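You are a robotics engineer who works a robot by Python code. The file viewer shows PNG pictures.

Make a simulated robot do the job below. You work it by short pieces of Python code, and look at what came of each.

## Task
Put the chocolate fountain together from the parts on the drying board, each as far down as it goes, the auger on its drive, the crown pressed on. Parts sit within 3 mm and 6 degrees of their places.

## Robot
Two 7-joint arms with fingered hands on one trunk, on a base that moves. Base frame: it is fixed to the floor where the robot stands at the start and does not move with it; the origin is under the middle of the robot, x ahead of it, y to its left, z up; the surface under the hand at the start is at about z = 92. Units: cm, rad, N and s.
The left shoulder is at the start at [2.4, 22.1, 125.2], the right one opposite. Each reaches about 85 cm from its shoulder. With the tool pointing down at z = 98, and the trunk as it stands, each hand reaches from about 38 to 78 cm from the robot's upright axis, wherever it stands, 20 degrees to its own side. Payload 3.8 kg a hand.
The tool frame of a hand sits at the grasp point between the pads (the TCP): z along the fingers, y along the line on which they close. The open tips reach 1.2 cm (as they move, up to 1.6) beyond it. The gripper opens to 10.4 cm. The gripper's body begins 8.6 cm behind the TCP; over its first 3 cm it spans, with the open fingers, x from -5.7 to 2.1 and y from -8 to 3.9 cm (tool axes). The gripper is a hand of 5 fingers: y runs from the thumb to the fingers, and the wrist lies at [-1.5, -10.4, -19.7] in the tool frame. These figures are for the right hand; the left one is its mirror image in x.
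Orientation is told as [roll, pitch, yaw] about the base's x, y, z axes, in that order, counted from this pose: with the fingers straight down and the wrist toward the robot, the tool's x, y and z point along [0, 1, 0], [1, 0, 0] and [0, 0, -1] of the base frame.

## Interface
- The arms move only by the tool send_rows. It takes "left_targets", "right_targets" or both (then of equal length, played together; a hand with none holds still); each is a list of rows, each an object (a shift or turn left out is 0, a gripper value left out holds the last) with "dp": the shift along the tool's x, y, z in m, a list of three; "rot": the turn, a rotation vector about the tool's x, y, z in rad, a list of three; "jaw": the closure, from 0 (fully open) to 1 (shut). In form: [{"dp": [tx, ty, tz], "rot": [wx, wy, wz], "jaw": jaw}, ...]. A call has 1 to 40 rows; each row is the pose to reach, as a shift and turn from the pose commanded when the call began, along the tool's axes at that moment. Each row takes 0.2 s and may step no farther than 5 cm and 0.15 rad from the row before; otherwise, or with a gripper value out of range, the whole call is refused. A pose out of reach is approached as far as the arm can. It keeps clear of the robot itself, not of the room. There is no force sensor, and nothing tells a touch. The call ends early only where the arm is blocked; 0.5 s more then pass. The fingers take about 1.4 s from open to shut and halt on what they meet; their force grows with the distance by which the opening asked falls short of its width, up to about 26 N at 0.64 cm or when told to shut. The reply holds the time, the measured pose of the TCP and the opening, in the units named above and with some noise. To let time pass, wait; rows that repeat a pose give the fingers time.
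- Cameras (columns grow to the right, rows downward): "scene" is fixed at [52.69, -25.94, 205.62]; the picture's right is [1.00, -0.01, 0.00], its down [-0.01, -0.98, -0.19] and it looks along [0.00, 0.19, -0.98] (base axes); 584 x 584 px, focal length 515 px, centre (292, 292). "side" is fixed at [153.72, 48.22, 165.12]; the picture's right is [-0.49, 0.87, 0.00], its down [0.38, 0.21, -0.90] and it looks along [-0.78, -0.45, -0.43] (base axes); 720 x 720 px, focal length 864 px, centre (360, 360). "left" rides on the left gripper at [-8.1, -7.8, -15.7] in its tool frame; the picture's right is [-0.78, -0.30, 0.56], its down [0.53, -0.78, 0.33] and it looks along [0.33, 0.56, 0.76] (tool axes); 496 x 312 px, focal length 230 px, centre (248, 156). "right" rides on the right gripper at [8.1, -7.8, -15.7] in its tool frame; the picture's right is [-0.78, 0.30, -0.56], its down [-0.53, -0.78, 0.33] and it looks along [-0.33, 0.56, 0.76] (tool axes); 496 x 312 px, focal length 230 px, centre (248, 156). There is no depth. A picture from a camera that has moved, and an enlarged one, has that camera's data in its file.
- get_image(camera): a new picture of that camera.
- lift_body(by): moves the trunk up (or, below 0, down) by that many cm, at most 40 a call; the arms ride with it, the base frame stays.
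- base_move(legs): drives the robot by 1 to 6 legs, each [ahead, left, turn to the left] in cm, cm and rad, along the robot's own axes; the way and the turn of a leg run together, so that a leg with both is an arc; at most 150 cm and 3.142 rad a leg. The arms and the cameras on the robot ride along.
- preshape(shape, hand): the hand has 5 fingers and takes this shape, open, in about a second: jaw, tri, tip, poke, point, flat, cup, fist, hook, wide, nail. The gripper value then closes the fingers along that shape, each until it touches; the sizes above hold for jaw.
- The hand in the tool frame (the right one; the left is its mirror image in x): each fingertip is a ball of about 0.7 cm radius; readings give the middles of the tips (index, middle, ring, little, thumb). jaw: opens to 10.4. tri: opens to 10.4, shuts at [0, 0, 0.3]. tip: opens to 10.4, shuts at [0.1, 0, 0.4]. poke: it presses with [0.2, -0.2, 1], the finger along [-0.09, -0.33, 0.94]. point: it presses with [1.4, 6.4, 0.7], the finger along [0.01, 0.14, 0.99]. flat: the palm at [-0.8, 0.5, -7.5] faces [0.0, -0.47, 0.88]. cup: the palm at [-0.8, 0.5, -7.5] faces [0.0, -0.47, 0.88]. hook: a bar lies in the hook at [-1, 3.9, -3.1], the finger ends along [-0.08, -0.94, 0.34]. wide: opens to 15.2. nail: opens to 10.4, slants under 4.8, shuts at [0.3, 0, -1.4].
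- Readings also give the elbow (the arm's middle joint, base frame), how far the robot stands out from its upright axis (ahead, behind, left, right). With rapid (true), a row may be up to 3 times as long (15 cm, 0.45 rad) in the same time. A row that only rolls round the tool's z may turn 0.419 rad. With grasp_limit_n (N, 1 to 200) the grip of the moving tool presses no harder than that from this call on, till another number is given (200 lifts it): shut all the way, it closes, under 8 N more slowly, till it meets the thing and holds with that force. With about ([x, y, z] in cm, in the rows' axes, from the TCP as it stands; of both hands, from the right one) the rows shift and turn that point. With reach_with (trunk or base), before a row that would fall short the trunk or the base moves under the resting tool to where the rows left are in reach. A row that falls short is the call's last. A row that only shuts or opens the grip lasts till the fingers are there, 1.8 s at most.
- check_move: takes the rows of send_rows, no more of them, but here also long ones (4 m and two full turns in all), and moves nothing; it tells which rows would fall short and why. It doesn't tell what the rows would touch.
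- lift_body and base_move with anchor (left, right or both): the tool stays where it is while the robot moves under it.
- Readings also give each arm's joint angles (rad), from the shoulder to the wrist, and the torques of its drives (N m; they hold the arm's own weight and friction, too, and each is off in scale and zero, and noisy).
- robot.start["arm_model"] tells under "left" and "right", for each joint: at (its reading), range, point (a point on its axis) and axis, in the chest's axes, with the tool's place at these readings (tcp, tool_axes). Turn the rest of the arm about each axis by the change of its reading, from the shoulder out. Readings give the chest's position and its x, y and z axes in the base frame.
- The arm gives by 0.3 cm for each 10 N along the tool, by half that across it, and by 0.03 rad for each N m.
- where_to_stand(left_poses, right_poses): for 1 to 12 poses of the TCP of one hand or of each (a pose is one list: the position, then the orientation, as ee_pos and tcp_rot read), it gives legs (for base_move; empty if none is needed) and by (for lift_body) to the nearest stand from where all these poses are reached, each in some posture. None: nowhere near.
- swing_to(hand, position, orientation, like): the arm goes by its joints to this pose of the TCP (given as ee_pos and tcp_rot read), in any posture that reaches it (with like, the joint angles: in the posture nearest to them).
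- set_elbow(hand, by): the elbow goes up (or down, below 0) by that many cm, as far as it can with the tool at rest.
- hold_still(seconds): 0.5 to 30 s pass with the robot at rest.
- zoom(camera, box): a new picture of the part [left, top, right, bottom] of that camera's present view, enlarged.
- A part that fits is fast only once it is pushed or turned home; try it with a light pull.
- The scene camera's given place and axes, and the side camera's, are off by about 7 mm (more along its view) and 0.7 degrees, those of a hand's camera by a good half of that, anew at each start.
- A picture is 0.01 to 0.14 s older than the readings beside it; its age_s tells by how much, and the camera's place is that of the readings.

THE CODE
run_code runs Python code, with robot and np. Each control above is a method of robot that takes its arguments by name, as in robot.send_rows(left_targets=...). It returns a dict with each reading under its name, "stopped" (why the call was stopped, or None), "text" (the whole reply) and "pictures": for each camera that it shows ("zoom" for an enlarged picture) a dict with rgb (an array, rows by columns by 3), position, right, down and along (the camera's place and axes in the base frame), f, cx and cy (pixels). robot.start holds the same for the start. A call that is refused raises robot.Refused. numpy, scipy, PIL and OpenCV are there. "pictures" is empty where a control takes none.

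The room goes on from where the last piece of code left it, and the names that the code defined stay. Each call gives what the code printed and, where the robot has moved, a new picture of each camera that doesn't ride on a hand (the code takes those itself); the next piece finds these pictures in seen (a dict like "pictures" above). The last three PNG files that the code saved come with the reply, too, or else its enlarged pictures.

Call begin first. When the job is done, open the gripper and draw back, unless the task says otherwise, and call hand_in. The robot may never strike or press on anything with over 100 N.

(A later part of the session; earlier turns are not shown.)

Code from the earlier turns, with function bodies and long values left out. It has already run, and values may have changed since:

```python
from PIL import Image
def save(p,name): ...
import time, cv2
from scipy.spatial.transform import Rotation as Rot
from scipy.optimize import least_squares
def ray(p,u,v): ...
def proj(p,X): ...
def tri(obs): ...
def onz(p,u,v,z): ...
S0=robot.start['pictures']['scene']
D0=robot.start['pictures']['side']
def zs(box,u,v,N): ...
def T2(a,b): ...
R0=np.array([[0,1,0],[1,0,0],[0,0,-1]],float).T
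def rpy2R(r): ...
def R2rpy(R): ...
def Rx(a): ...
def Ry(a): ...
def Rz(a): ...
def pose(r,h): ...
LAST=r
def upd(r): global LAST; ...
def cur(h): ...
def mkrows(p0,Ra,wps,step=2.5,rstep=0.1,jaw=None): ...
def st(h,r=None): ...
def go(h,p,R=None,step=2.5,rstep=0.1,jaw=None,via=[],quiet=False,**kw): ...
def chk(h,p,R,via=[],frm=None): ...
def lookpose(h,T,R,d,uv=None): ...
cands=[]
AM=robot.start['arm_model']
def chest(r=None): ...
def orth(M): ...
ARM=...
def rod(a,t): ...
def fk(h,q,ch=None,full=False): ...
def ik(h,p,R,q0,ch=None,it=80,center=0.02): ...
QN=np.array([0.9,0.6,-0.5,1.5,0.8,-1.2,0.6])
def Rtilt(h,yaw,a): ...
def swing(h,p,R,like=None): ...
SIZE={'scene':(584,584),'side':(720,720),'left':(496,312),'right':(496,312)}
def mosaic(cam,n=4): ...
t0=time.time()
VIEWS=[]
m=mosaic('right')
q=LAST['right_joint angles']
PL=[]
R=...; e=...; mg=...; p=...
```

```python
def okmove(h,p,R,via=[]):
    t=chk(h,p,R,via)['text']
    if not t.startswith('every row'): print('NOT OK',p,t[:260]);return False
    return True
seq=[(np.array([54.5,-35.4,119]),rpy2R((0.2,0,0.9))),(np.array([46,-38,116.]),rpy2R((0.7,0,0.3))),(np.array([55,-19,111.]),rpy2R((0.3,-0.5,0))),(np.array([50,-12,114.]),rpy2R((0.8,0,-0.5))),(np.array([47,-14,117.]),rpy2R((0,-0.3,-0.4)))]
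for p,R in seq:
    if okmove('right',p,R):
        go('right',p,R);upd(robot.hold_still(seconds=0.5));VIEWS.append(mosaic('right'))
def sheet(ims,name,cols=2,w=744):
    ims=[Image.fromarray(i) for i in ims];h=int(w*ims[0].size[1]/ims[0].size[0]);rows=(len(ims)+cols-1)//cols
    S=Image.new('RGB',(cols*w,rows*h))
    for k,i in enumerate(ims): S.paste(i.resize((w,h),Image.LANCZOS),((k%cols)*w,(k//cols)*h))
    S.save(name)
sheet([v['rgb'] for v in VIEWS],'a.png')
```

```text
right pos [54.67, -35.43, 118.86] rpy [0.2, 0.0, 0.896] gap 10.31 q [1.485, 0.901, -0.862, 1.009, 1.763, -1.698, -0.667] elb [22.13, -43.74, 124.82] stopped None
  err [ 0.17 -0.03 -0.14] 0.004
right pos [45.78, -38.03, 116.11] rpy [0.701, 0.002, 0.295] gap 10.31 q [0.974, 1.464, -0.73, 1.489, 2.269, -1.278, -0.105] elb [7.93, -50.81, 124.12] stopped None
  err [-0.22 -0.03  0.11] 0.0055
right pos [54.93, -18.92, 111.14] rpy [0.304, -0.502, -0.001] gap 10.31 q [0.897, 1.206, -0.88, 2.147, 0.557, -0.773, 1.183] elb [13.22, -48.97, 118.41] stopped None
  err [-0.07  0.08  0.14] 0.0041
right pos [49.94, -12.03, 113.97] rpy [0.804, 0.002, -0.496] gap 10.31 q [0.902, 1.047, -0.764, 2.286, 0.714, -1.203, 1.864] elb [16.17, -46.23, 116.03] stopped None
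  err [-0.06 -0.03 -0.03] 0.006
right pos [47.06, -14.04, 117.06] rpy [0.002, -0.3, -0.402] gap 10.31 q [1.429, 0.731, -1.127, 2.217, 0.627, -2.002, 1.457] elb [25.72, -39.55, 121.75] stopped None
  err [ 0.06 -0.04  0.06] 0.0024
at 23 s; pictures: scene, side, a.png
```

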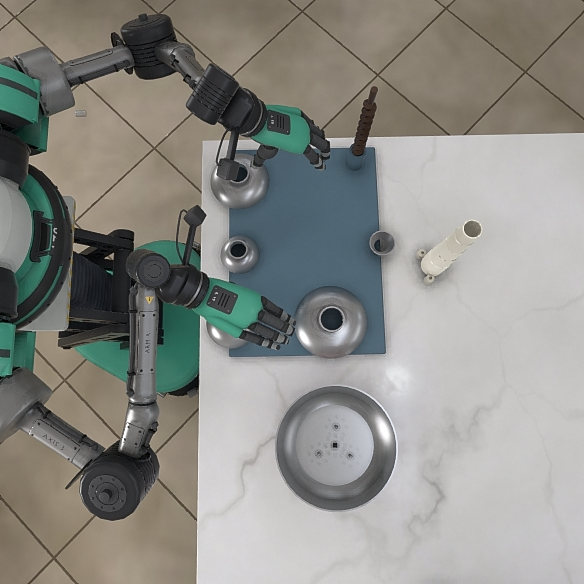

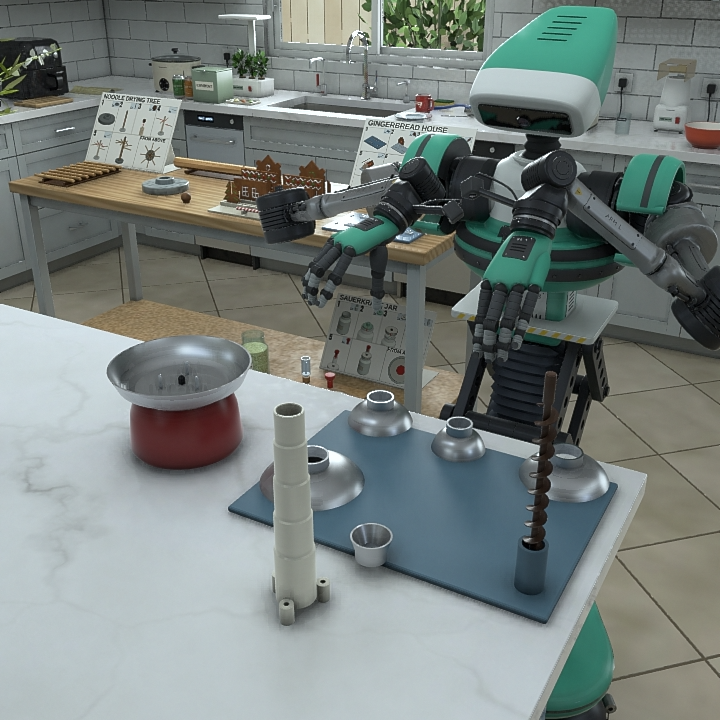

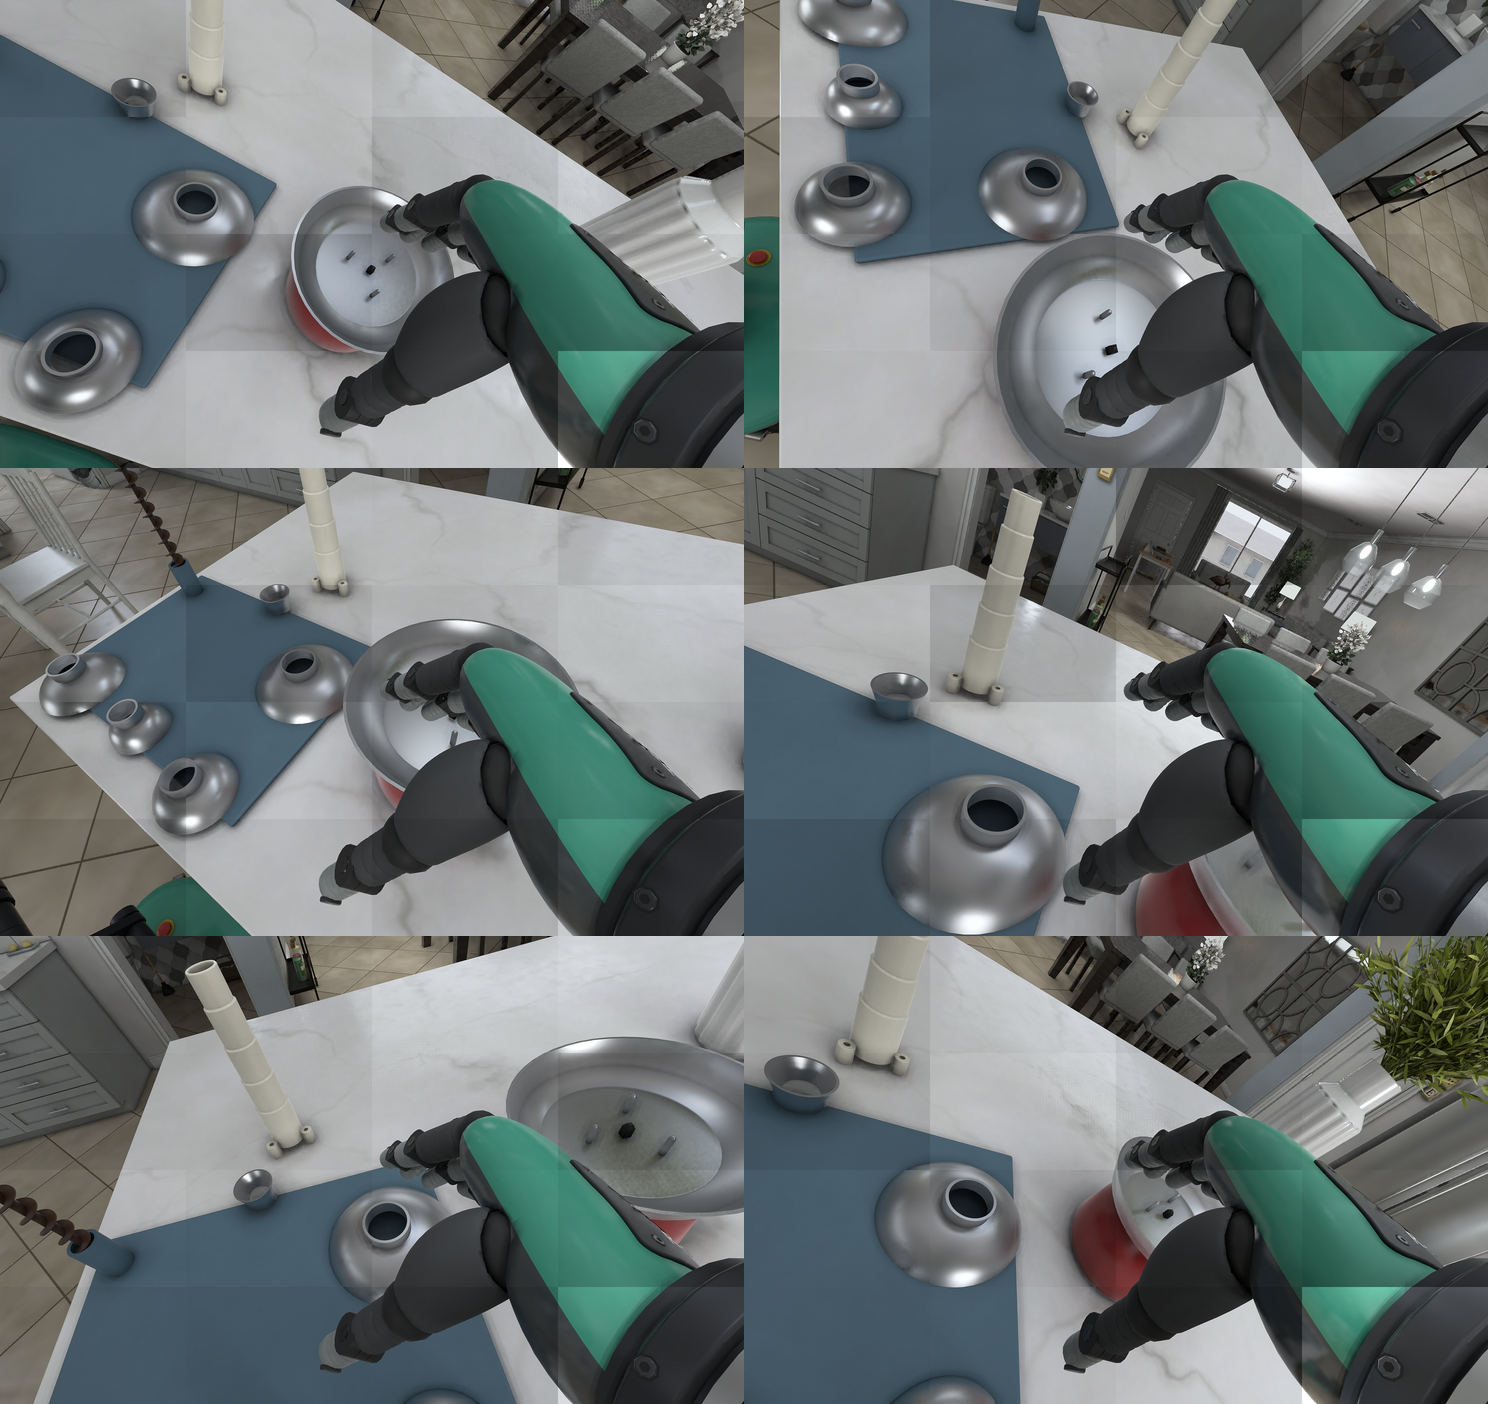

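```python
go('right',[42,-48,122],rpy2R((0.4,-0.2,0.0)))
VIEWS.append(mosaic('right'))
VIEWS.append(mosaic('left'))
seq=[(np.array([50,18,122.]),rpy2R((-0.3,-0.3,-0.5))),(np.array([50,10,120.]),rpy2R((-0.7,0,-0.6))),(np.array([48,14,116.]),rpy2R((-0.7,-0.2,0.3))),(np.array([44,30,122.]),rpy2R((-0.4,-0.3,0.0)))]
for p,R in seq:
    if okmove('left',p,R):
        go('left',p,R);upd(robot.hold_still(seconds=0.5));VIEWS.append(mosaic('left'))
sheet([v['rgb'] for v in VIEWS[6:]],'a.png')
```

```text
right pos [42.03, -47.97, 122.23] rpy [0.401, -0.202, 0.006] gap 10.31 q [1.332, 1.859, -1.007, 1.716, 2.164, -1.03, -0.079] elb [-2.77, -50.63, 128.06] stopped None
  err [0.03 0.03 0.23] 0.0066
left pos [50.11, 18.09, 122.1] rpy [-0.301, -0.3, -0.498] gap 10.38 q [0.888, 0.871, -0.278, 1.922, 1.414, -1.353, 0.234] elb [18.67, 43.73, 114.54] stopped None
  err [0.11 0.09 0.1 ] 0.002
left pos [49.8, 9.9, 120.01] rpy [-0.698, 0.006, -0.602] gap 10.38 q [1.063, 0.6, -0.452, 1.581, 1.592, -1.548, 0.36] elb [24.54, 37.67, 114.54] stopped None
  err [-0.2  -0.1   0.01] 0.0066
left pos [48.06, 14.03, 115.84] rpy [-0.705, -0.2, 0.308] gap 10.38 q [0.524, 0.909, -0.293, 2.363, 0.716, -1.248, 1.367] elb [13.41, 44.76, 110.29] stopped None
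  err [ 0.06  0.03 -0.16] 0.0086
left pos [43.91, 30.2, 121.9] rpy [-0.407, -0.302, -0.002] gap 10.38 q [0.119, 1.124, 0.506, 2.213, 1.388, -1.274, 0.565] elb [5.66, 48.98, 113.98] stopped None
  err [-0.09  0.2  -0.1 ] 0.0081
at 36 s; pictures: scene, side, a.png
```

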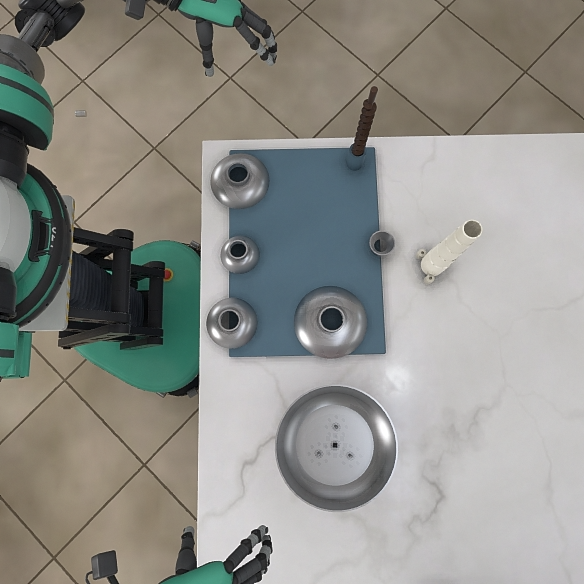

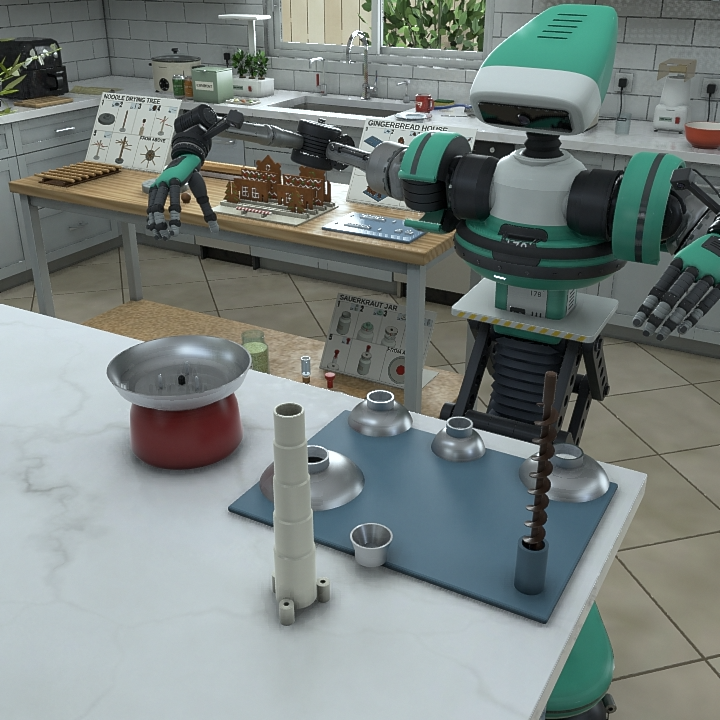

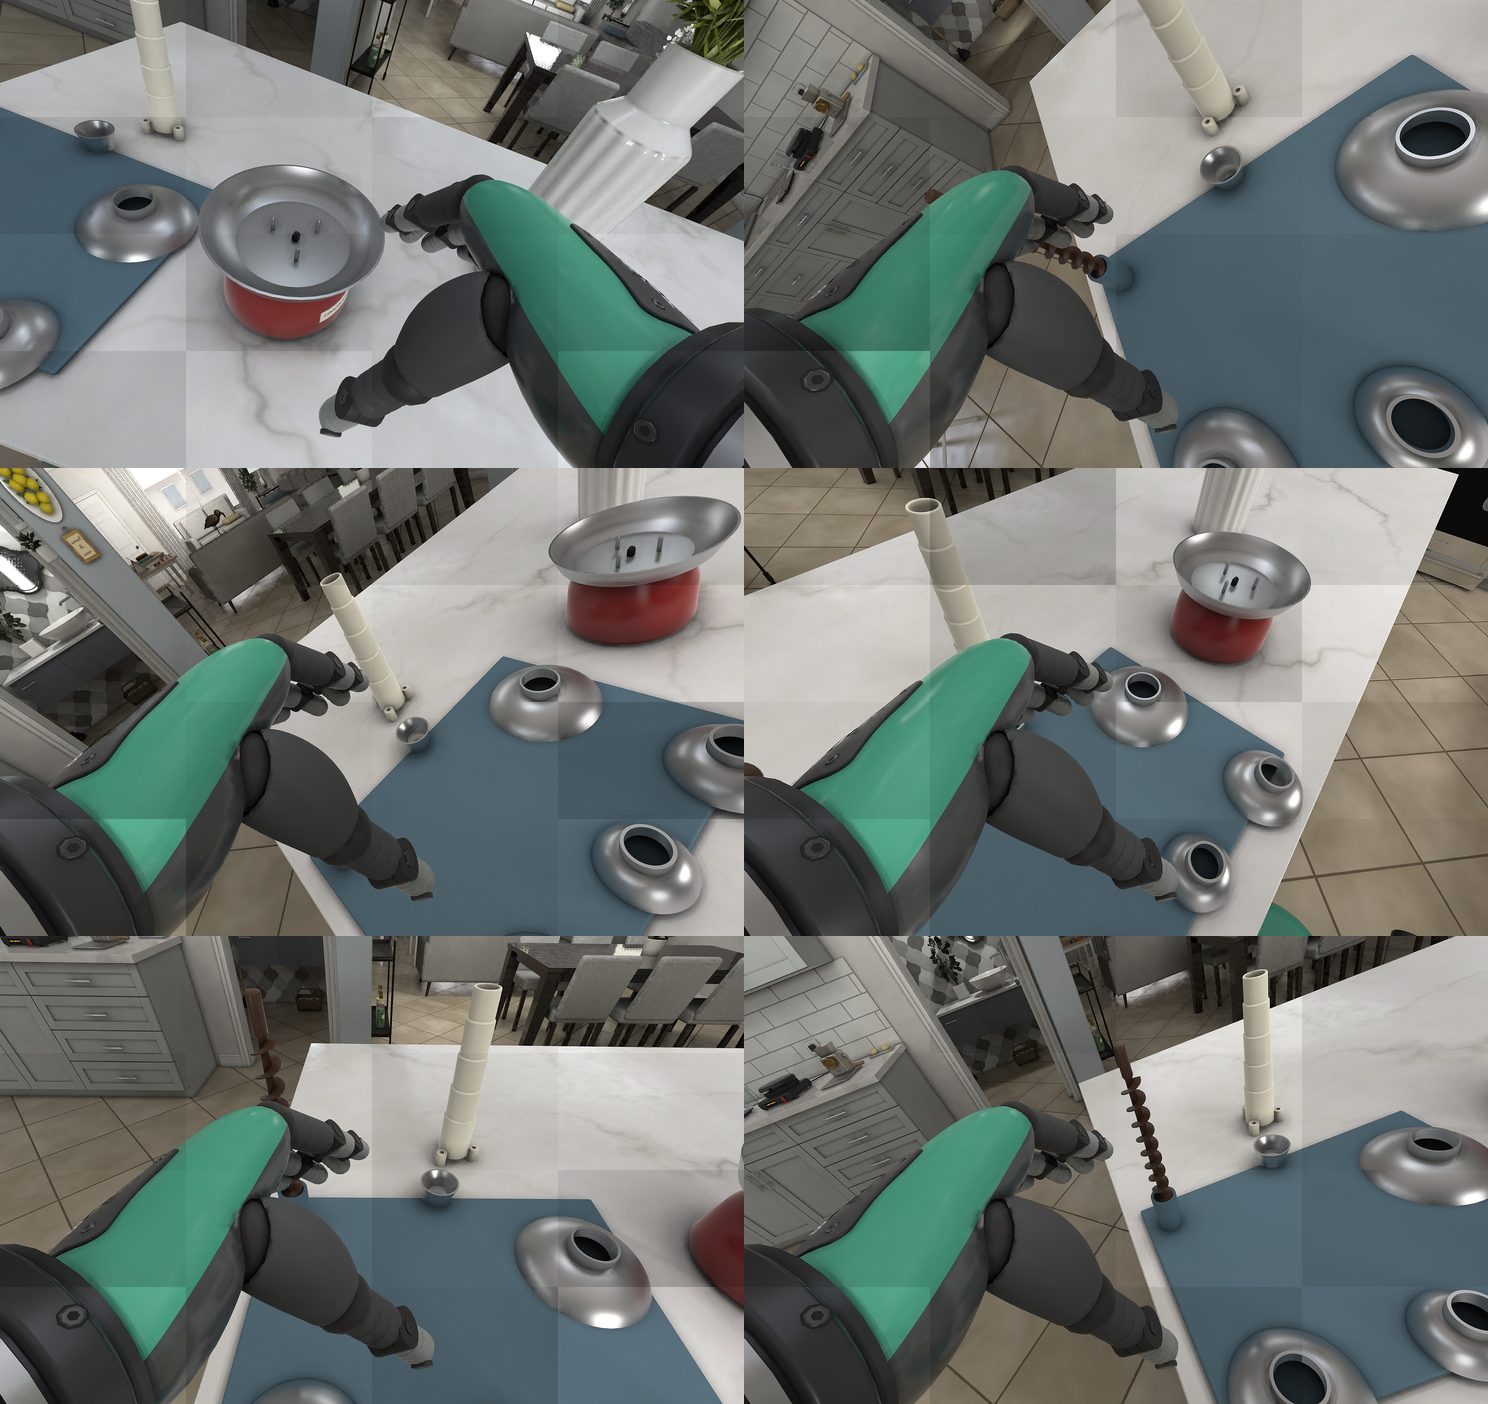

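```python
from scipy.ndimage import map_coordinates, gaussian_filter
from scipy.optimize import minimize
VIEWS.append(mosaic('scene'));VIEWS.append(mosaic('side'))
def gray(p):
    if 'g' not in p: p['g']=gaussian_filter(np.log(np.asarray(p['rgb']).astype(np.float32).mean(2)+25),0.7)
    return p['g']
def samp(img,uv): return map_coordinates(img,[uv[...,1]-0.5,uv[...,0]-0.5],order=1,mode='nearest')
def basis(n):
    n=np.array(n,float);n/=np.linalg.norm(n);a=np.array([1,0,0.]);a=a-n*(a@n);a/=np.linalg.norm(a);return a,np.cross(n,a),n
def circ(C,r,n=(0,0,1),N=72):
    a,b,n=basis(n);t=np.linspace(0,2*np.pi,N,endpoint=False)
    return np.array(C)+r*(np.outer(np.cos(t),a)+np.outer(np.sin(t),b))
def ringscore(p,uvs,nrm,sh):
    g=gray(p);s=0
    for uv,n in zip(uvs,nrm):
        u=uv[None]+sh[:,None,:]
        s=s+np.sqrt(np.abs(samp(g,u+n*0.8)-samp(g,u-n*0.8))+0.002).mean(1)
    return s/len(uvs)
def ringuv(p,C,rs,n=(0,0,1)):
    uvs=[proj(p,circ(C,r,n)) for r in rs];nr=[]
    for u in uvs:
        t=np.roll(u,-1,0)-np.roll(u,1,0);t/=np.linalg.norm(t,axis=1)[:,None];nr.append(np.c_[t[:,1],-t[:,0]])
    return uvs,nr
def fitring(p,C,rs,win=2.0,n=(0,0,1),scales=(0.97,1,1.03)):
    C=np.array(C,float);d=(C-p['position'])@p['along'];c=proj(p,C);H,W=p['rgb'].shape[:2]
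    if d<5 or not(5<c[0]<W-5 and 5<c[1]<H-5): return None
    w=win*p['f']/d;ax=np.arange(-w,w+.01,1.0);sh=np.stack(np.meshgrid(ax,ax),-1).reshape(-1,2);best=(-1,)
    for s in scales:
        uvs,nr=ringuv(p,C,[r*s for r in rs],n);sc=ringscore(p,uvs,nr,sh);k=sc.argmax()
        if sc[k]>best[0]: best=(sc[k],sh[k],s)
    def f(x):
        uvs,nr=ringuv(p,C,[r*best[2]+x[2+i]*0.02 for i,r in enumerate(rs)],n);return -ringscore(p,uvs,nr,x[None,:2])[0]
    x0=np.r_[best[1],np.zeros(len(rs))]
    o=minimize(f,x0,method='Nelder-Mead',options=dict(initial_simplex=np.vstack([x0,x0+np.eye(len(x0))*0.7]),xatol=0.02,fatol=1e-5))
    rr=[r*best[2]+o.x[2+i]*0.02 for i,r in enumerate(rs)]
    return dict(uv=c+o.x[:2],sc=-o.fun,rs=rr,pts=[u+o.x[:2] for u in ringuv(p,C,rr,n)[0]])
def crop(p,c,half,size=150,pts=[],col=(255,0,0)):
    s=size/(2*half);M=np.array([[s,0,size/2-0.5-s*(c[0]-0.5)],[0,s,size/2-0.5-s*(c[1]-0.5)]])
    im=cv2.warpAffine(np.asarray(p['rgb']),M,(size,size),flags=cv2.INTER_CUBIC)
    for P in pts:
        for u in np.atleast_2d(P):
            x,y=((u-c)*s+size/2).astype(int)
            if 0<=x<size and 0<=y<size: im[y,x]=col
    return im
FE={'t1':([61.7,-11.4,97.1],[2.4,2.73]),'t2':([41.9,21.2,97.2],[2.22,2.55]),'t3':([40,-11.6,97.0],[2.03,2.36]),'t4':([41.8,3.8,97.1],[1.85,2.17]),
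    'crown':([73.4,5.2,96.3],[2.55,2.8]),'top':([85,1,119.2],[1.5,1.76])}
def runfits(FE,views,win):
    OBS={};tiles=[]
    for name,(C,rs) in FE.items():
        row=[]
        for k,p in enumerate(views):
            o=fitring(p,C,rs,win)
            if o is None: row.append(np.zeros((110,110,3),np.uint8));continue
            OBS[(name,k)]=o;hf=np.ptp(o['pts'][-1],axis=0).max()*0.65
            im=crop(p,o['uv'],hf,110,[x[::2] for x in o['pts']]);cv2.putText(im,f"{k} {o['sc']:.2f}",(1,10),0,0.38,(255,255,0),1);row.append(im)
        tiles.append(np.hstack(row))
    Image.fromarray(np.vstack(tiles)).save('a.png');return OBS
t0=time.time();OBS=runfits(FE,VIEWS,2.2);print(time.time()-t0)
```

```text
35.98406481742859
at 36 s; pictures: a.png
```

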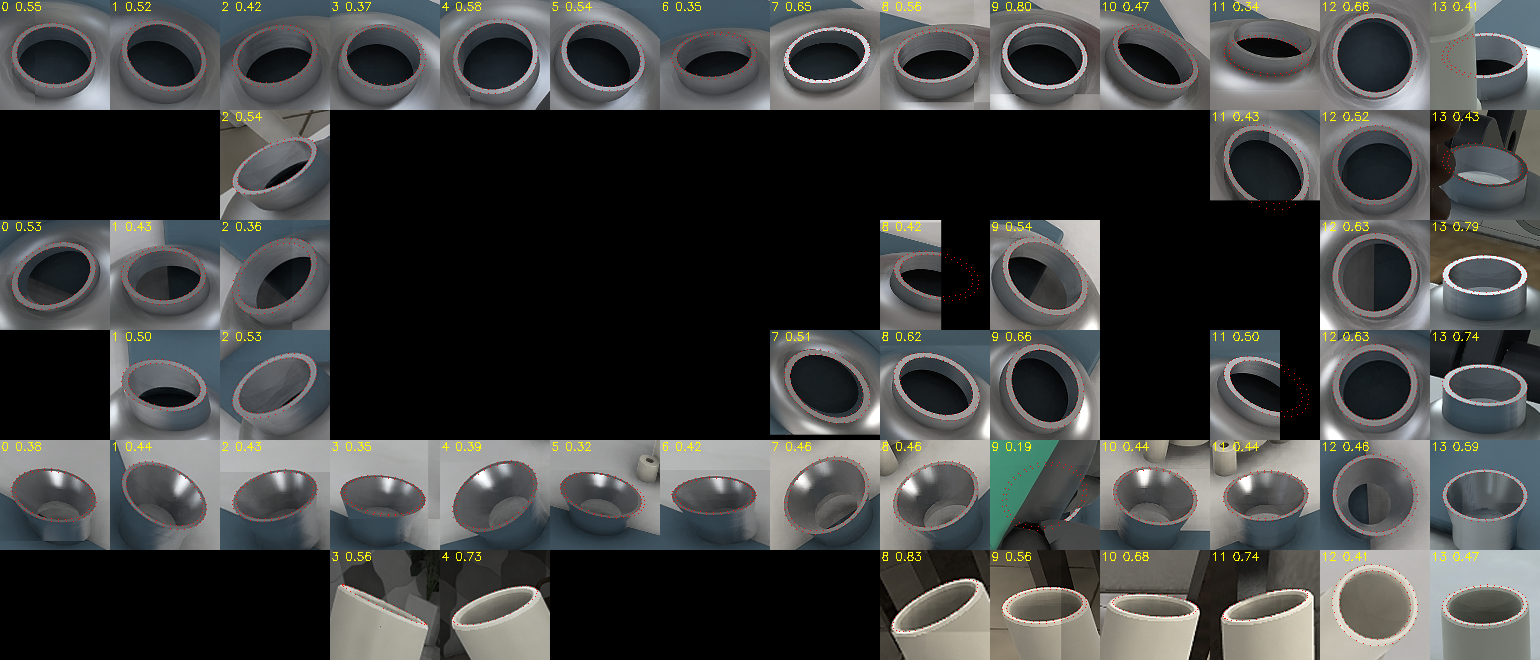

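```python
CAMS=['right','left','scene','side'];COR={c:np.zeros(6) for c in CAMS}
def fix(p,cor=None):
    x=(cor or COR)[p['cam']];raw=p.get('raw') or {k:np.array(p[k],float) for k in('position','right','down','along')}
    M=orth(np.array([raw['right'],raw['down'],raw['along']]).T);M2=M@Rot.from_rotvec(x[3:]).as_matrix()
    o=dict(p);o.update(raw=raw,position=raw['position']+M@x[:3],right=M2[:,0],down=M2[:,1],along=M2[:,2]);return o
def BA(OBS,FE,views,bad=()):
    names=list(FE);keys=[k for k in OBS if k not in bad]
    def unpack(x): return {c:x[6*i:6*i+6] for i,c in enumerate(CAMS)},{n:x[24+3*i:27+3*i] for i,n in enumerate(names)}
    def res(x):
        cor,X=unpack(x);vs=[fix(v,cor) for v in views];r=[]
        for n,k in keys:
            v=vs[k];d=(X[n]-v['position'])@v['along'];r.append((proj(v,X[n])-OBS[(n,k)]['uv'])*d/v['f']/0.04)
        for c in CAMS:
            s=0.55 if c in('left','right') else 1
            r.append(cor[c]/(np.array([.7,.7,1.2,.012,.012,.012])*s))
        return np.concatenate(r)
    x0=np.r_[np.concatenate([COR[c] for c in CAMS]),np.concatenate([FE[n][0] for n in names])]
    o=least_squares(res,x0,loss='soft_l1',f_scale=1.5,x_scale=np.r_[np.tile([1,1,1,.02,.02,.02],4),np.ones(3*len(names))])
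    cor,X=unpack(o.x);r=res(o.x)[:2*len(keys)].reshape(-1,2)*0.04;e=np.linalg.norm(r,axis=1)
    print('median',np.median(e),'rms',np.sqrt((e**2).mean()),[(k,round(x,2)) for k,x in zip(keys,e) if x>0.1])
    sd=np.sqrt(np.diag(np.linalg.inv(o.jac.T@o.jac)))
    for i,c in enumerate(CAMS): print(c,cor[c][:3],np.degrees(cor[c][3:]),sd[6*i:6*i+3])
    for i,n in enumerate(names): print(n,X[n],sd[24+3*i:27+3*i],np.median([OBS[k]['rs'] for k in keys if k[0]==n and 'rs' in OBS[k]] or [0],axis=0))
    return cor,X
bad=[('t1',11),('t3',8),('t4',11),('crown',9),('top',3)]
COR,X=BA(OBS,FE,VIEWS,bad)
```

```text
median 0.04202634493465119 rms 0.07639132610927438 [(('t1', 2), np.float64(0.16)), (('t1', 3), np.float64(0.11)), (('t1', 10), np.float64(0.12)), (('t3', 9), np.float64(0.14)), (('t4', 7), np.float64(0.11)), (('crown', 0), np.float64(0.12)), (('crown', 2), np.float64(0.15)), (('crown', 3), np.float64(0.13)), (('crown', 5), np.float64(0.1)), (('crown', 8), np.float64(0.15)), (('crown', 11), np.float64(0.12)), (('top', 8), np.float64(0.19))]
right [-0.038 -0.07  -0.25 ] [ 0.162 -0.398  0.141] [0.057 0.066 0.059]
left [-0.035 -0.015  0.011] [-0.007 -0.01   0.05 ] [0.1   0.079 0.045]
scene [0.095 0.626 0.825] [-0.546 -0.321  0.394] [0.424 0.29  0.136]
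side [ 0.167 -1.178  0.012] [0.064 0.137 0.168] [0.208 0.211 0.238]
t1 [ 60.642 -12.642  97.685] [0.029 0.025 0.05 ] [2.442 2.759]
t2 [40.906 20.27  97.604] [0.04  0.05  0.066] [2.213 2.532]
t3 [ 39.157 -12.497  97.572] [0.035 0.033 0.066] [2.014 2.331]
t4 [40.931  2.836 97.575] [0.033 0.037 0.06 ] [1.819 2.135]
crown [72.167  3.948 96.521] [0.046 0.031 0.054] [2.583 2.833]
top [ 83.558  -0.441 119.654] [0.071 0.041 0.042] [1.636 1.67 ]
at 36 s; pictures: none, as the robot has not moved
```

```python
VF=[fix(v) for v in VIEWS]
S1=fix(dict(S0,cam='scene'));D1=fix(dict(D0,cam='side'))
def T2(a,b): return tri([(S1,*a),(D1,*b)])
bs=[265,375,405,515];bd=[95,315,265,485]
print('drive top',T2(zs(bs,292,293,584),zs(bd,367,258,720)))
print('pinA',T2(zs(bs,298,218,584),zs(bd,432,259,720)))
print('pinB',T2(zs(bs,226,331,584),zs(bd,389,198,720)))
print('pinC',T2(zs(bs,359,341,584),zs(bd,275,254,720)))
bowl=T2(zs(bs,298,306,584),zs(bd,356,214,720))[0];print('bowl rim',bowl)
bs=[355,190,495,330];bd=[200,380,460,640]
f1=T2(zs(bs,282,262,584),zs(bd,340,558,720))[0];f2=onz(S1,*zs(bs,315,367,584),f1[2]);f3=onz(D1,*zs(bd,239,620,720),f1[2]);print(f1,f2,f3,(f1+f2+f3)/3)
FE={'t1':(X['t1'],[2.44,2.75]),'t2':(X['t2'],[2.22,2.54]),'t3':(X['t3'],[2.02,2.33]),'t4':(X['t4'],[1.82,2.13]),'crown':(X['crown'],[2.58,2.83]),'top':(X['top'],[1.5,1.76]),
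'f1':(f1,[0.3,0.8]),'f2':(f2,[0.3,0.8]),'f3':(f3,[0.3,0.8]),'bowl':(bowl+[0,0,0.2],[11.7,11.95])}
OBS=runfits(FE,VF,0.35)
```

```text
drive top (array([ 59.966, -37.336, 104.488]), array([0.006, 0.006]))
pinA (array([ 60.245, -33.967, 105.395]), array([0.054, 0.054]))
pinB (array([ 56.895, -38.784, 105.367]), array([0.049, 0.049]))
pinC (array([ 62.779, -39.307, 105.404]), array([0.043, 0.043]))
bowl rim [ 60.05  -37.654 106.292]
[81.226  2.001 94.743] [82.582 -3.666 94.743] [86.856  0.301 94.743] [83.555 -0.455 94.743]
at 36 s; pictures: a.png
```

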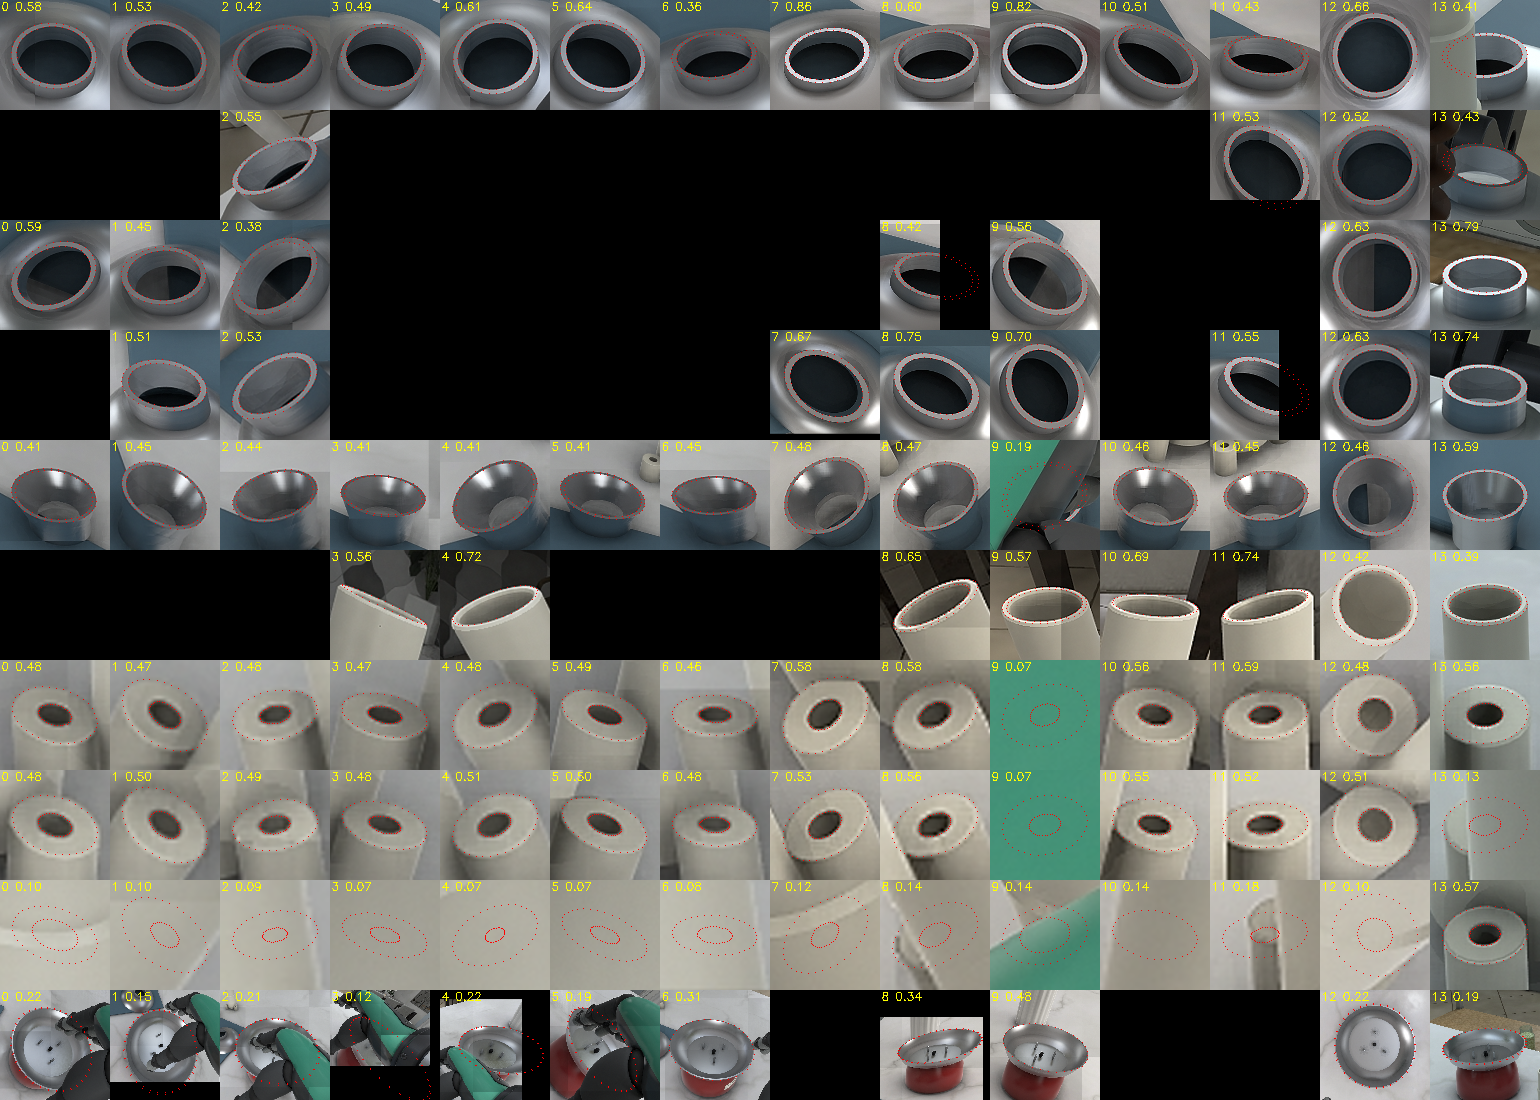

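```python
FE.pop('bowl');FE.pop('f3')
OB2={k:v for k,v in OBS.items() if k[0] in FE and v['sc']>0.3}
bad=[('t3',8),('top',3)]
COR,X=BA(OB2,FE,VIEWS,bad)
VF=[fix(v) for v in VIEWS];S1=fix(dict(S0,cam='scene'));D1=fix(dict(D0,cam='side'))
bs=[265,375,405,515];bd=[95,315,265,485]
P4=np.array([T2(zs(bs,292,293,584),zs(bd,367,258,720))[0],T2(zs(bs,298,218,584),zs(bd,432,259,720))[0],T2(zs(bs,226,331,584),zs(bd,389,198,720))[0],T2(zs(bs,359,341,584),zs(bd,275,254,720))[0]]);print(P4)
ims=[]
for k in [0,1,4,6,8,9,12,13]:
    p=VF[k];c=proj(p,P4[0]);hf=5.2*p['f']/((P4[0]-p['position'])@p['along'])
    im=crop(p,c,hf,380)
    for u in proj(p,P4): cv2.circle(im,tuple(np.round((u-c)*190/hf+189.5).astype(int).tolist()),1,(255,0,0),-1)
    ims.append(im)
sheet(ims,'a.png',4,380)
```

```text
median 0.05426485815324026 rms 0.07989430949329782 [(('t1', 2), np.float64(0.15)), (('t1', 7), np.float64(0.12)), (('t3', 9), np.float64(0.16)), (('t4', 7), np.float64(0.14)), (('crown', 2), np.float64(0.14)), (('crown', 3), np.float64(0.12)), (('crown', 8), np.float64(0.17)), (('top', 8), np.float64(0.13)), (('top', 9), np.float64(0.13)), (('top', 10), np.float64(0.1)), (('f1', 2), np.float64(0.15)), (('f1', 3), np.float64(0.12)), (('f1', 8), np.float64(0.16)), (('f2', 0), np.float64(0.11)), (('f2', 2), np.float64(0.17)), (('f2', 3), np.float64(0.12)), (('f2', 8), np.float64(0.15))]
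right [-0.018 -0.014 -0.153] [ 0.22  -0.414  0.121] [0.047 0.052 0.047]
left [0.236 0.02  0.046] [ 0.038 -0.292  0.049] [0.076 0.073 0.044]
scene [0.096 0.783 0.939] [-0.482 -0.306  0.297] [0.306 0.24  0.117]
side [ 0.334 -1.404  0.062] [-0.047  0.039  0.102] [0.196 0.201 0.207]
t1 [ 60.665 -12.665  97.656] [0.024 0.023 0.039] [2.384 2.698]
t2 [40.92  20.2   97.596] [0.037 0.046 0.054] [2.188 2.501]
t3 [ 39.2   -12.545  97.524] [0.032 0.031 0.057] [1.99  2.304]
t4 [40.957  2.763 97.577] [0.029 0.035 0.049] [1.796 2.107]
crown [72.172  3.938 96.496] [0.035 0.026 0.04 ] [2.54  2.792]
top [ 83.556  -0.437 119.598] [0.061 0.036 0.032] [1.506 1.688]
f1 [81.202  2.04  94.714] [0.042 0.026 0.043] [0.337 0.889]
f2 [82.584 -3.672 94.704] [0.046 0.025 0.047] [0.334 0.9  ]
[[ 60.044 -37.345 104.439]
 [ 60.315 -33.978 105.351]
 [ 56.977 -38.797 105.313]
 [ 62.856 -39.311 105.355]]
at 36 s; pictures: a.png
```

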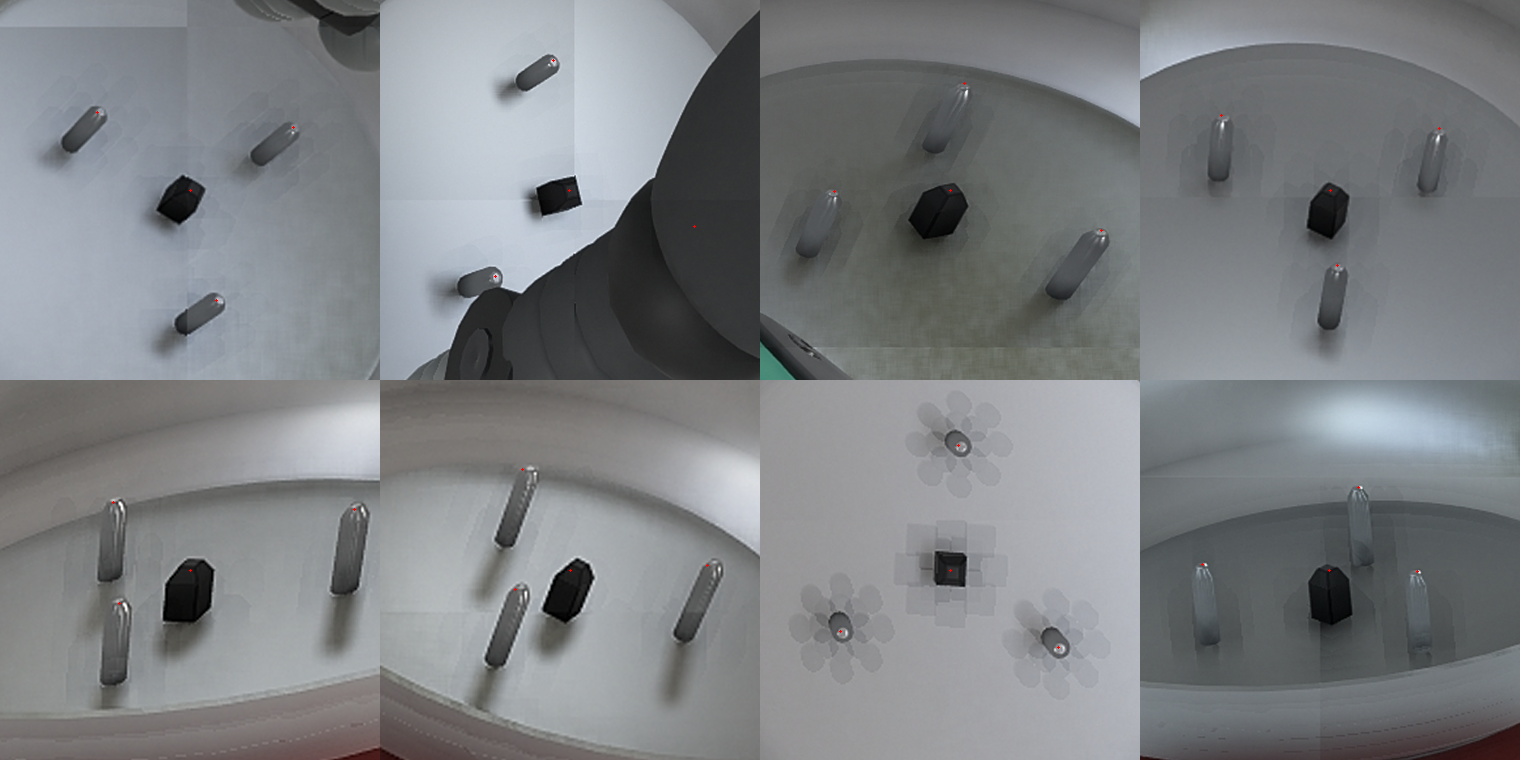

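```python
FC=P4[1:,:2].mean(0);print('fountain centre',FC)
TW=X['top'][:2]
def draw(p,c,half,size,curves):
    im=crop(p,c,half,size).copy();s=size/(2*half)
    for P in curves:
        for u in proj(p,P): 
            x,y=((u-c)*s+size/2).astype(int)
            if 0<=x<size and 0<=y<size: im[y,x]=(255,0,0)
    return im
def rect(p,C,zr,hw,ppc=25):
    # picture warped onto the vertical plane through C that faces the camera
    d=np.r_[np.array(C[:2])-p['position'][:2],0];d/=np.linalg.norm(d);a=np.array([d[1],-d[0],0])
    xs=np.arange(-hw,hw,1/ppc);zs_=np.arange(zr[1],zr[0],-1/ppc)
    G=np.r_[C[:2],0]+xs[None,:,None]*a+zs_[:,None,None]*np.array([0,0,1.])
    uv=(proj(p,G)-0.5).astype(np.float32);im=cv2.remap(np.asarray(p['rgb']),uv[...,0],uv[...,1],cv2.INTER_CUBIC)
    for z in range(int(np.ceil(zr[0])),int(zr[1])+1):
        y=int(round((zr[1]-z)*ppc));cv2.line(im,(0,y),(8,y),(255,255,0),1);cv2.putText(im,str(z),(10,y+4),0,0.35,(255,255,0),1)
    for x in range(-int(hw),int(hw)+1):
        u=int(round((x+hw)*ppc));cv2.line(im,(u,0),(u,12 if x==0 else 6),(255,0,0),1);cv2.line(im,(u,im.shape[0]-1),(u,im.shape[0]-(12 if x==0 else 6)),(255,0,0),1)
    return im
AUG=T2(zs([190,70,400,280],512,54,584),zs([420,360,670,610],377,39,720));print(AUG,T2(zs([190,70,400,280],468,222,584),zs([420,360,670,610],327,527,720)))
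Image.fromarray(np.hstack([rect(VF[3],TW,(90,125),5),rect(VF[10],TW,(90,125),5),rect(VF[13],TW,(90,125),5),rect(VF[13],AUG[0],(90,125),4),rect(VF[11],AUG[0],(90,125),4)])).save('a.png')
Image.fromarray(np.vstack([np.hstack([rect(VF[13],X[n],(89,101),9,30) for n in('t1','t3')]),np.hstack([rect(VF[13],X[n],(89,101),9,30) for n in('t4','crown')])])).save('b.png')
Image.fromarray(np.hstack([crop(VF[12],np.array([620,1260]),380,600),crop(VF[13],np.array([2280,2250]),630,600)])).save('c.png')
```

```text
fountain centre [ 60.049 -37.362]
(array([ 67.281,  23.994, 123.077]), array([0.028, 0.028])) (array([67.353, 24.088, 99.754]), array([0.017, 0.017]))
at 36 s; pictures: a.png, b.png, c.png
```

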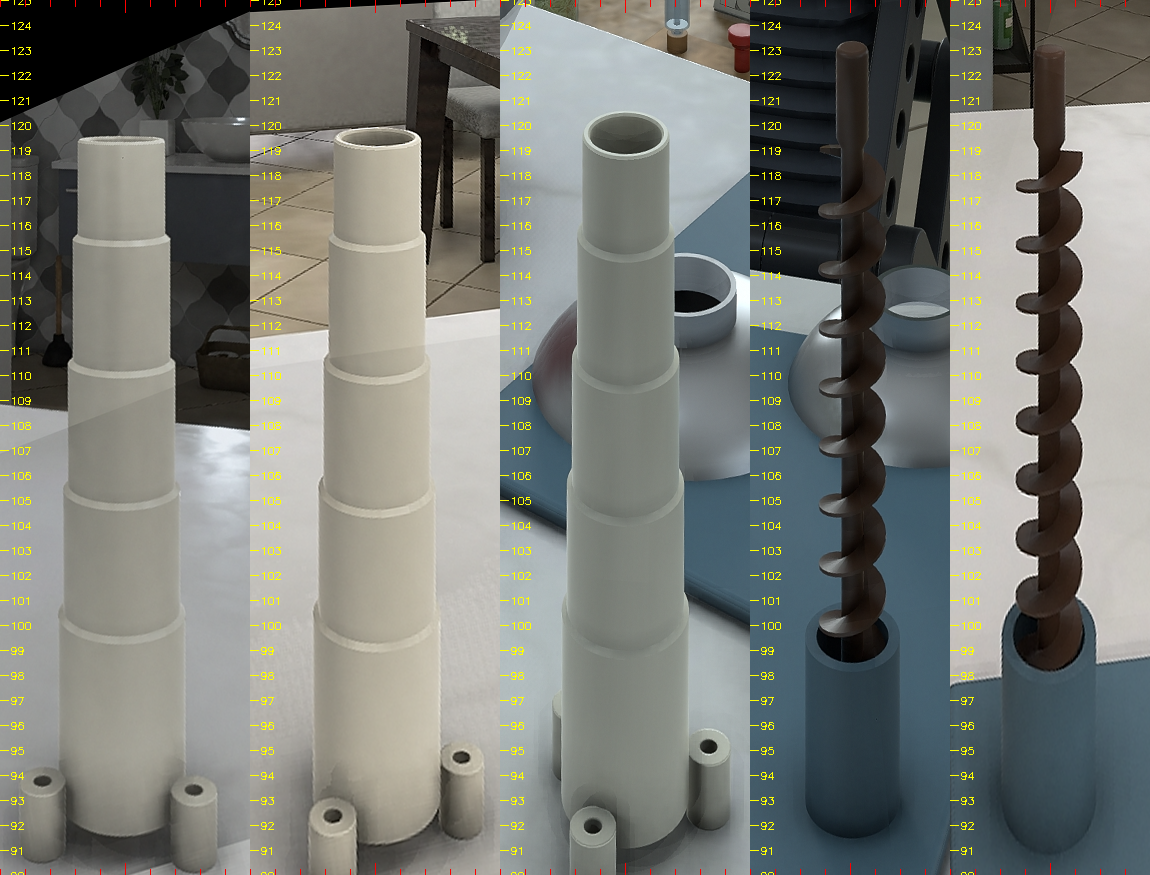

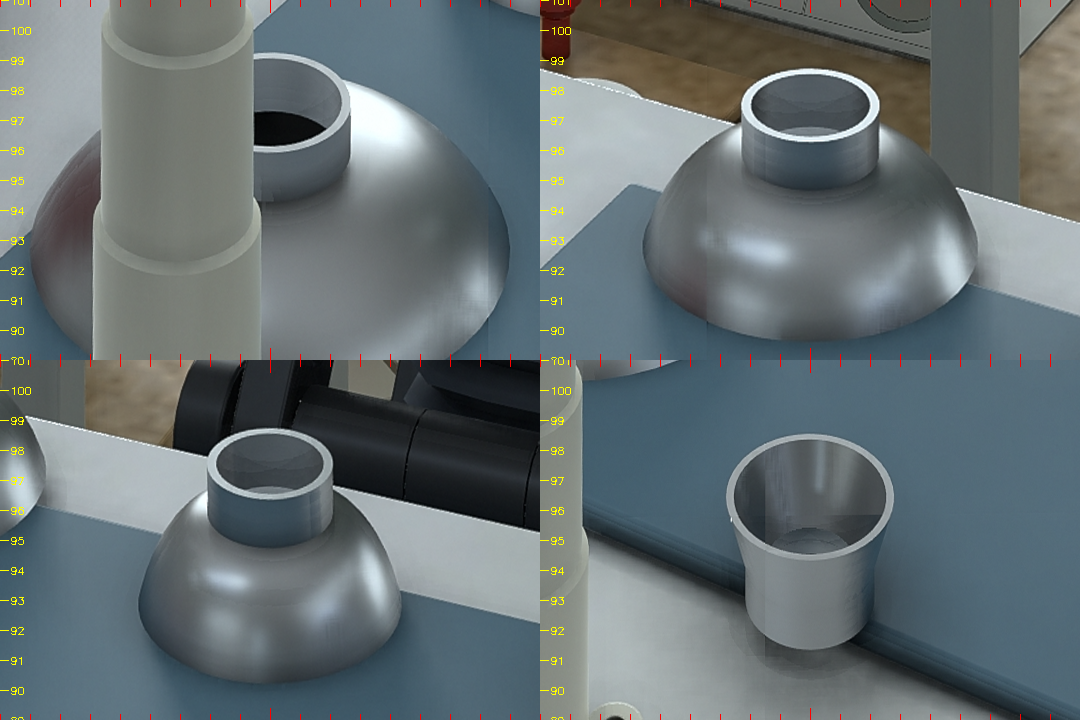

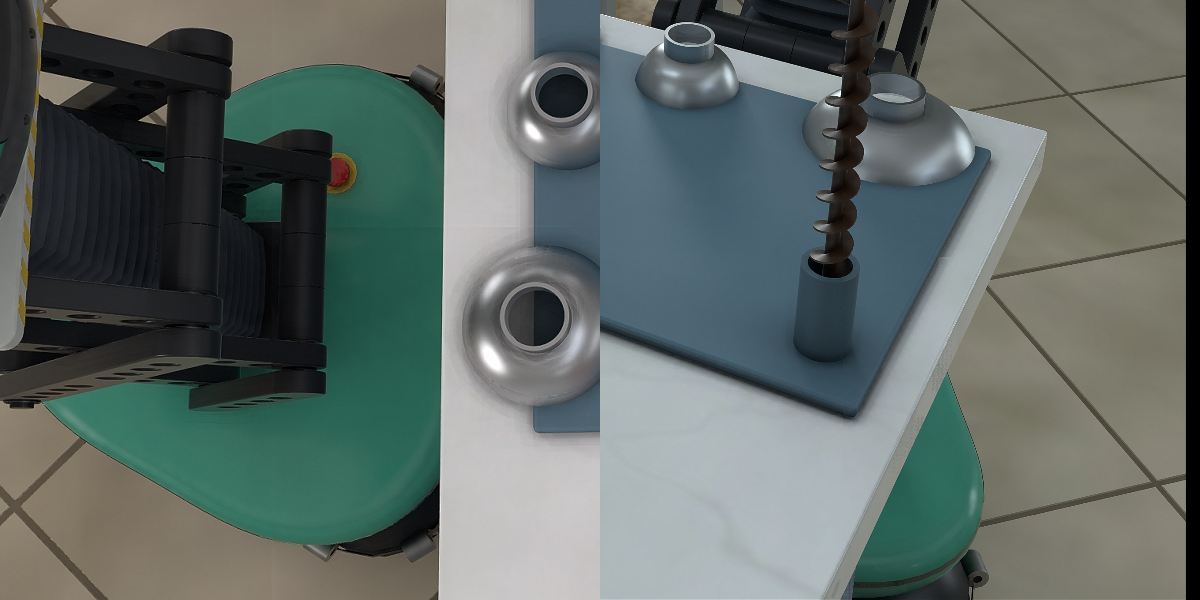

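```python
def cu(c,half,size,u,v): return np.array(c)+(np.array([u,v])-size/2)*2*half/size
for nm,u,v,z in [('wheelL',440,88,6),('wheelR',432,545,6),('green',442,300,25),('scissor',232,60,80),('scissor',332,150,45),('counter',443,300,92),('plate',40,200,100)]:
    print(nm,onz(VF[12],*cu([620,1260],380,600,u,v),z))
print('wheel side',onz(VF[13],*cu([2280,2250],630,600,378,570),4), 'corner',onz(VF[13],*cu([2280,2250],630,600,447,132),92))
def wts(h,poses):
    r=robot.where_to_stand(**{h+'_poses':[list(map(float,np.r_[p,R2rpy(R)])) for p,R in poses]});return r['text']
for a,yaw in [(0,30),(0,0),(30,-10),(45,-20),(60,-20),(90,-40),(90,-20)]:
    print(a,yaw,wts('right',[([*TW,116],Rtilt('right',yaw,a)),([*TW,134],Rtilt('right',yaw,a)),([*FC,134],Rtilt('right',yaw-48,a)),([*FC,127],Rtilt('right',yaw-48,a))])[:200])
```

```text
wheelL [15.463 28.67   6.   ]
wheelR [ 15.466 -27.965   6.   ]
green [19.672 -1.037 25.   ]
scissor [12.776 10.686 80.   ]
scissor [12.008 11.558 45.   ]
counter [ 32.096 -10.552  92.   ]
plate [  6.94   -4.616 100.   ]
wheel side [-6.094 26.033  4.   ] corner [32.243 30.925 92.   ]
0 30 legs: [[0.0, 0.0, 1.047]]
by: 10.0
0 0 legs: [[0.0, 0.0, 1.571]]
by: 10.0
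30 -10 legs: [[0.0, 0.0, 1.047]]
by: 10.0
45 -20 legs: [[0.0, 0.0, 1.047]]
by: 10.0
60 -20 legs: [[0.0, 0.0, 1.047]]
by: 0.0
90 -40 legs: [[0.0, 0.0, 0.524]]
by: -10.0
90 -20 legs: [[0.0, 0.0, 1.047]]
by: 0.0
at 36 s; pictures: scene, side
```

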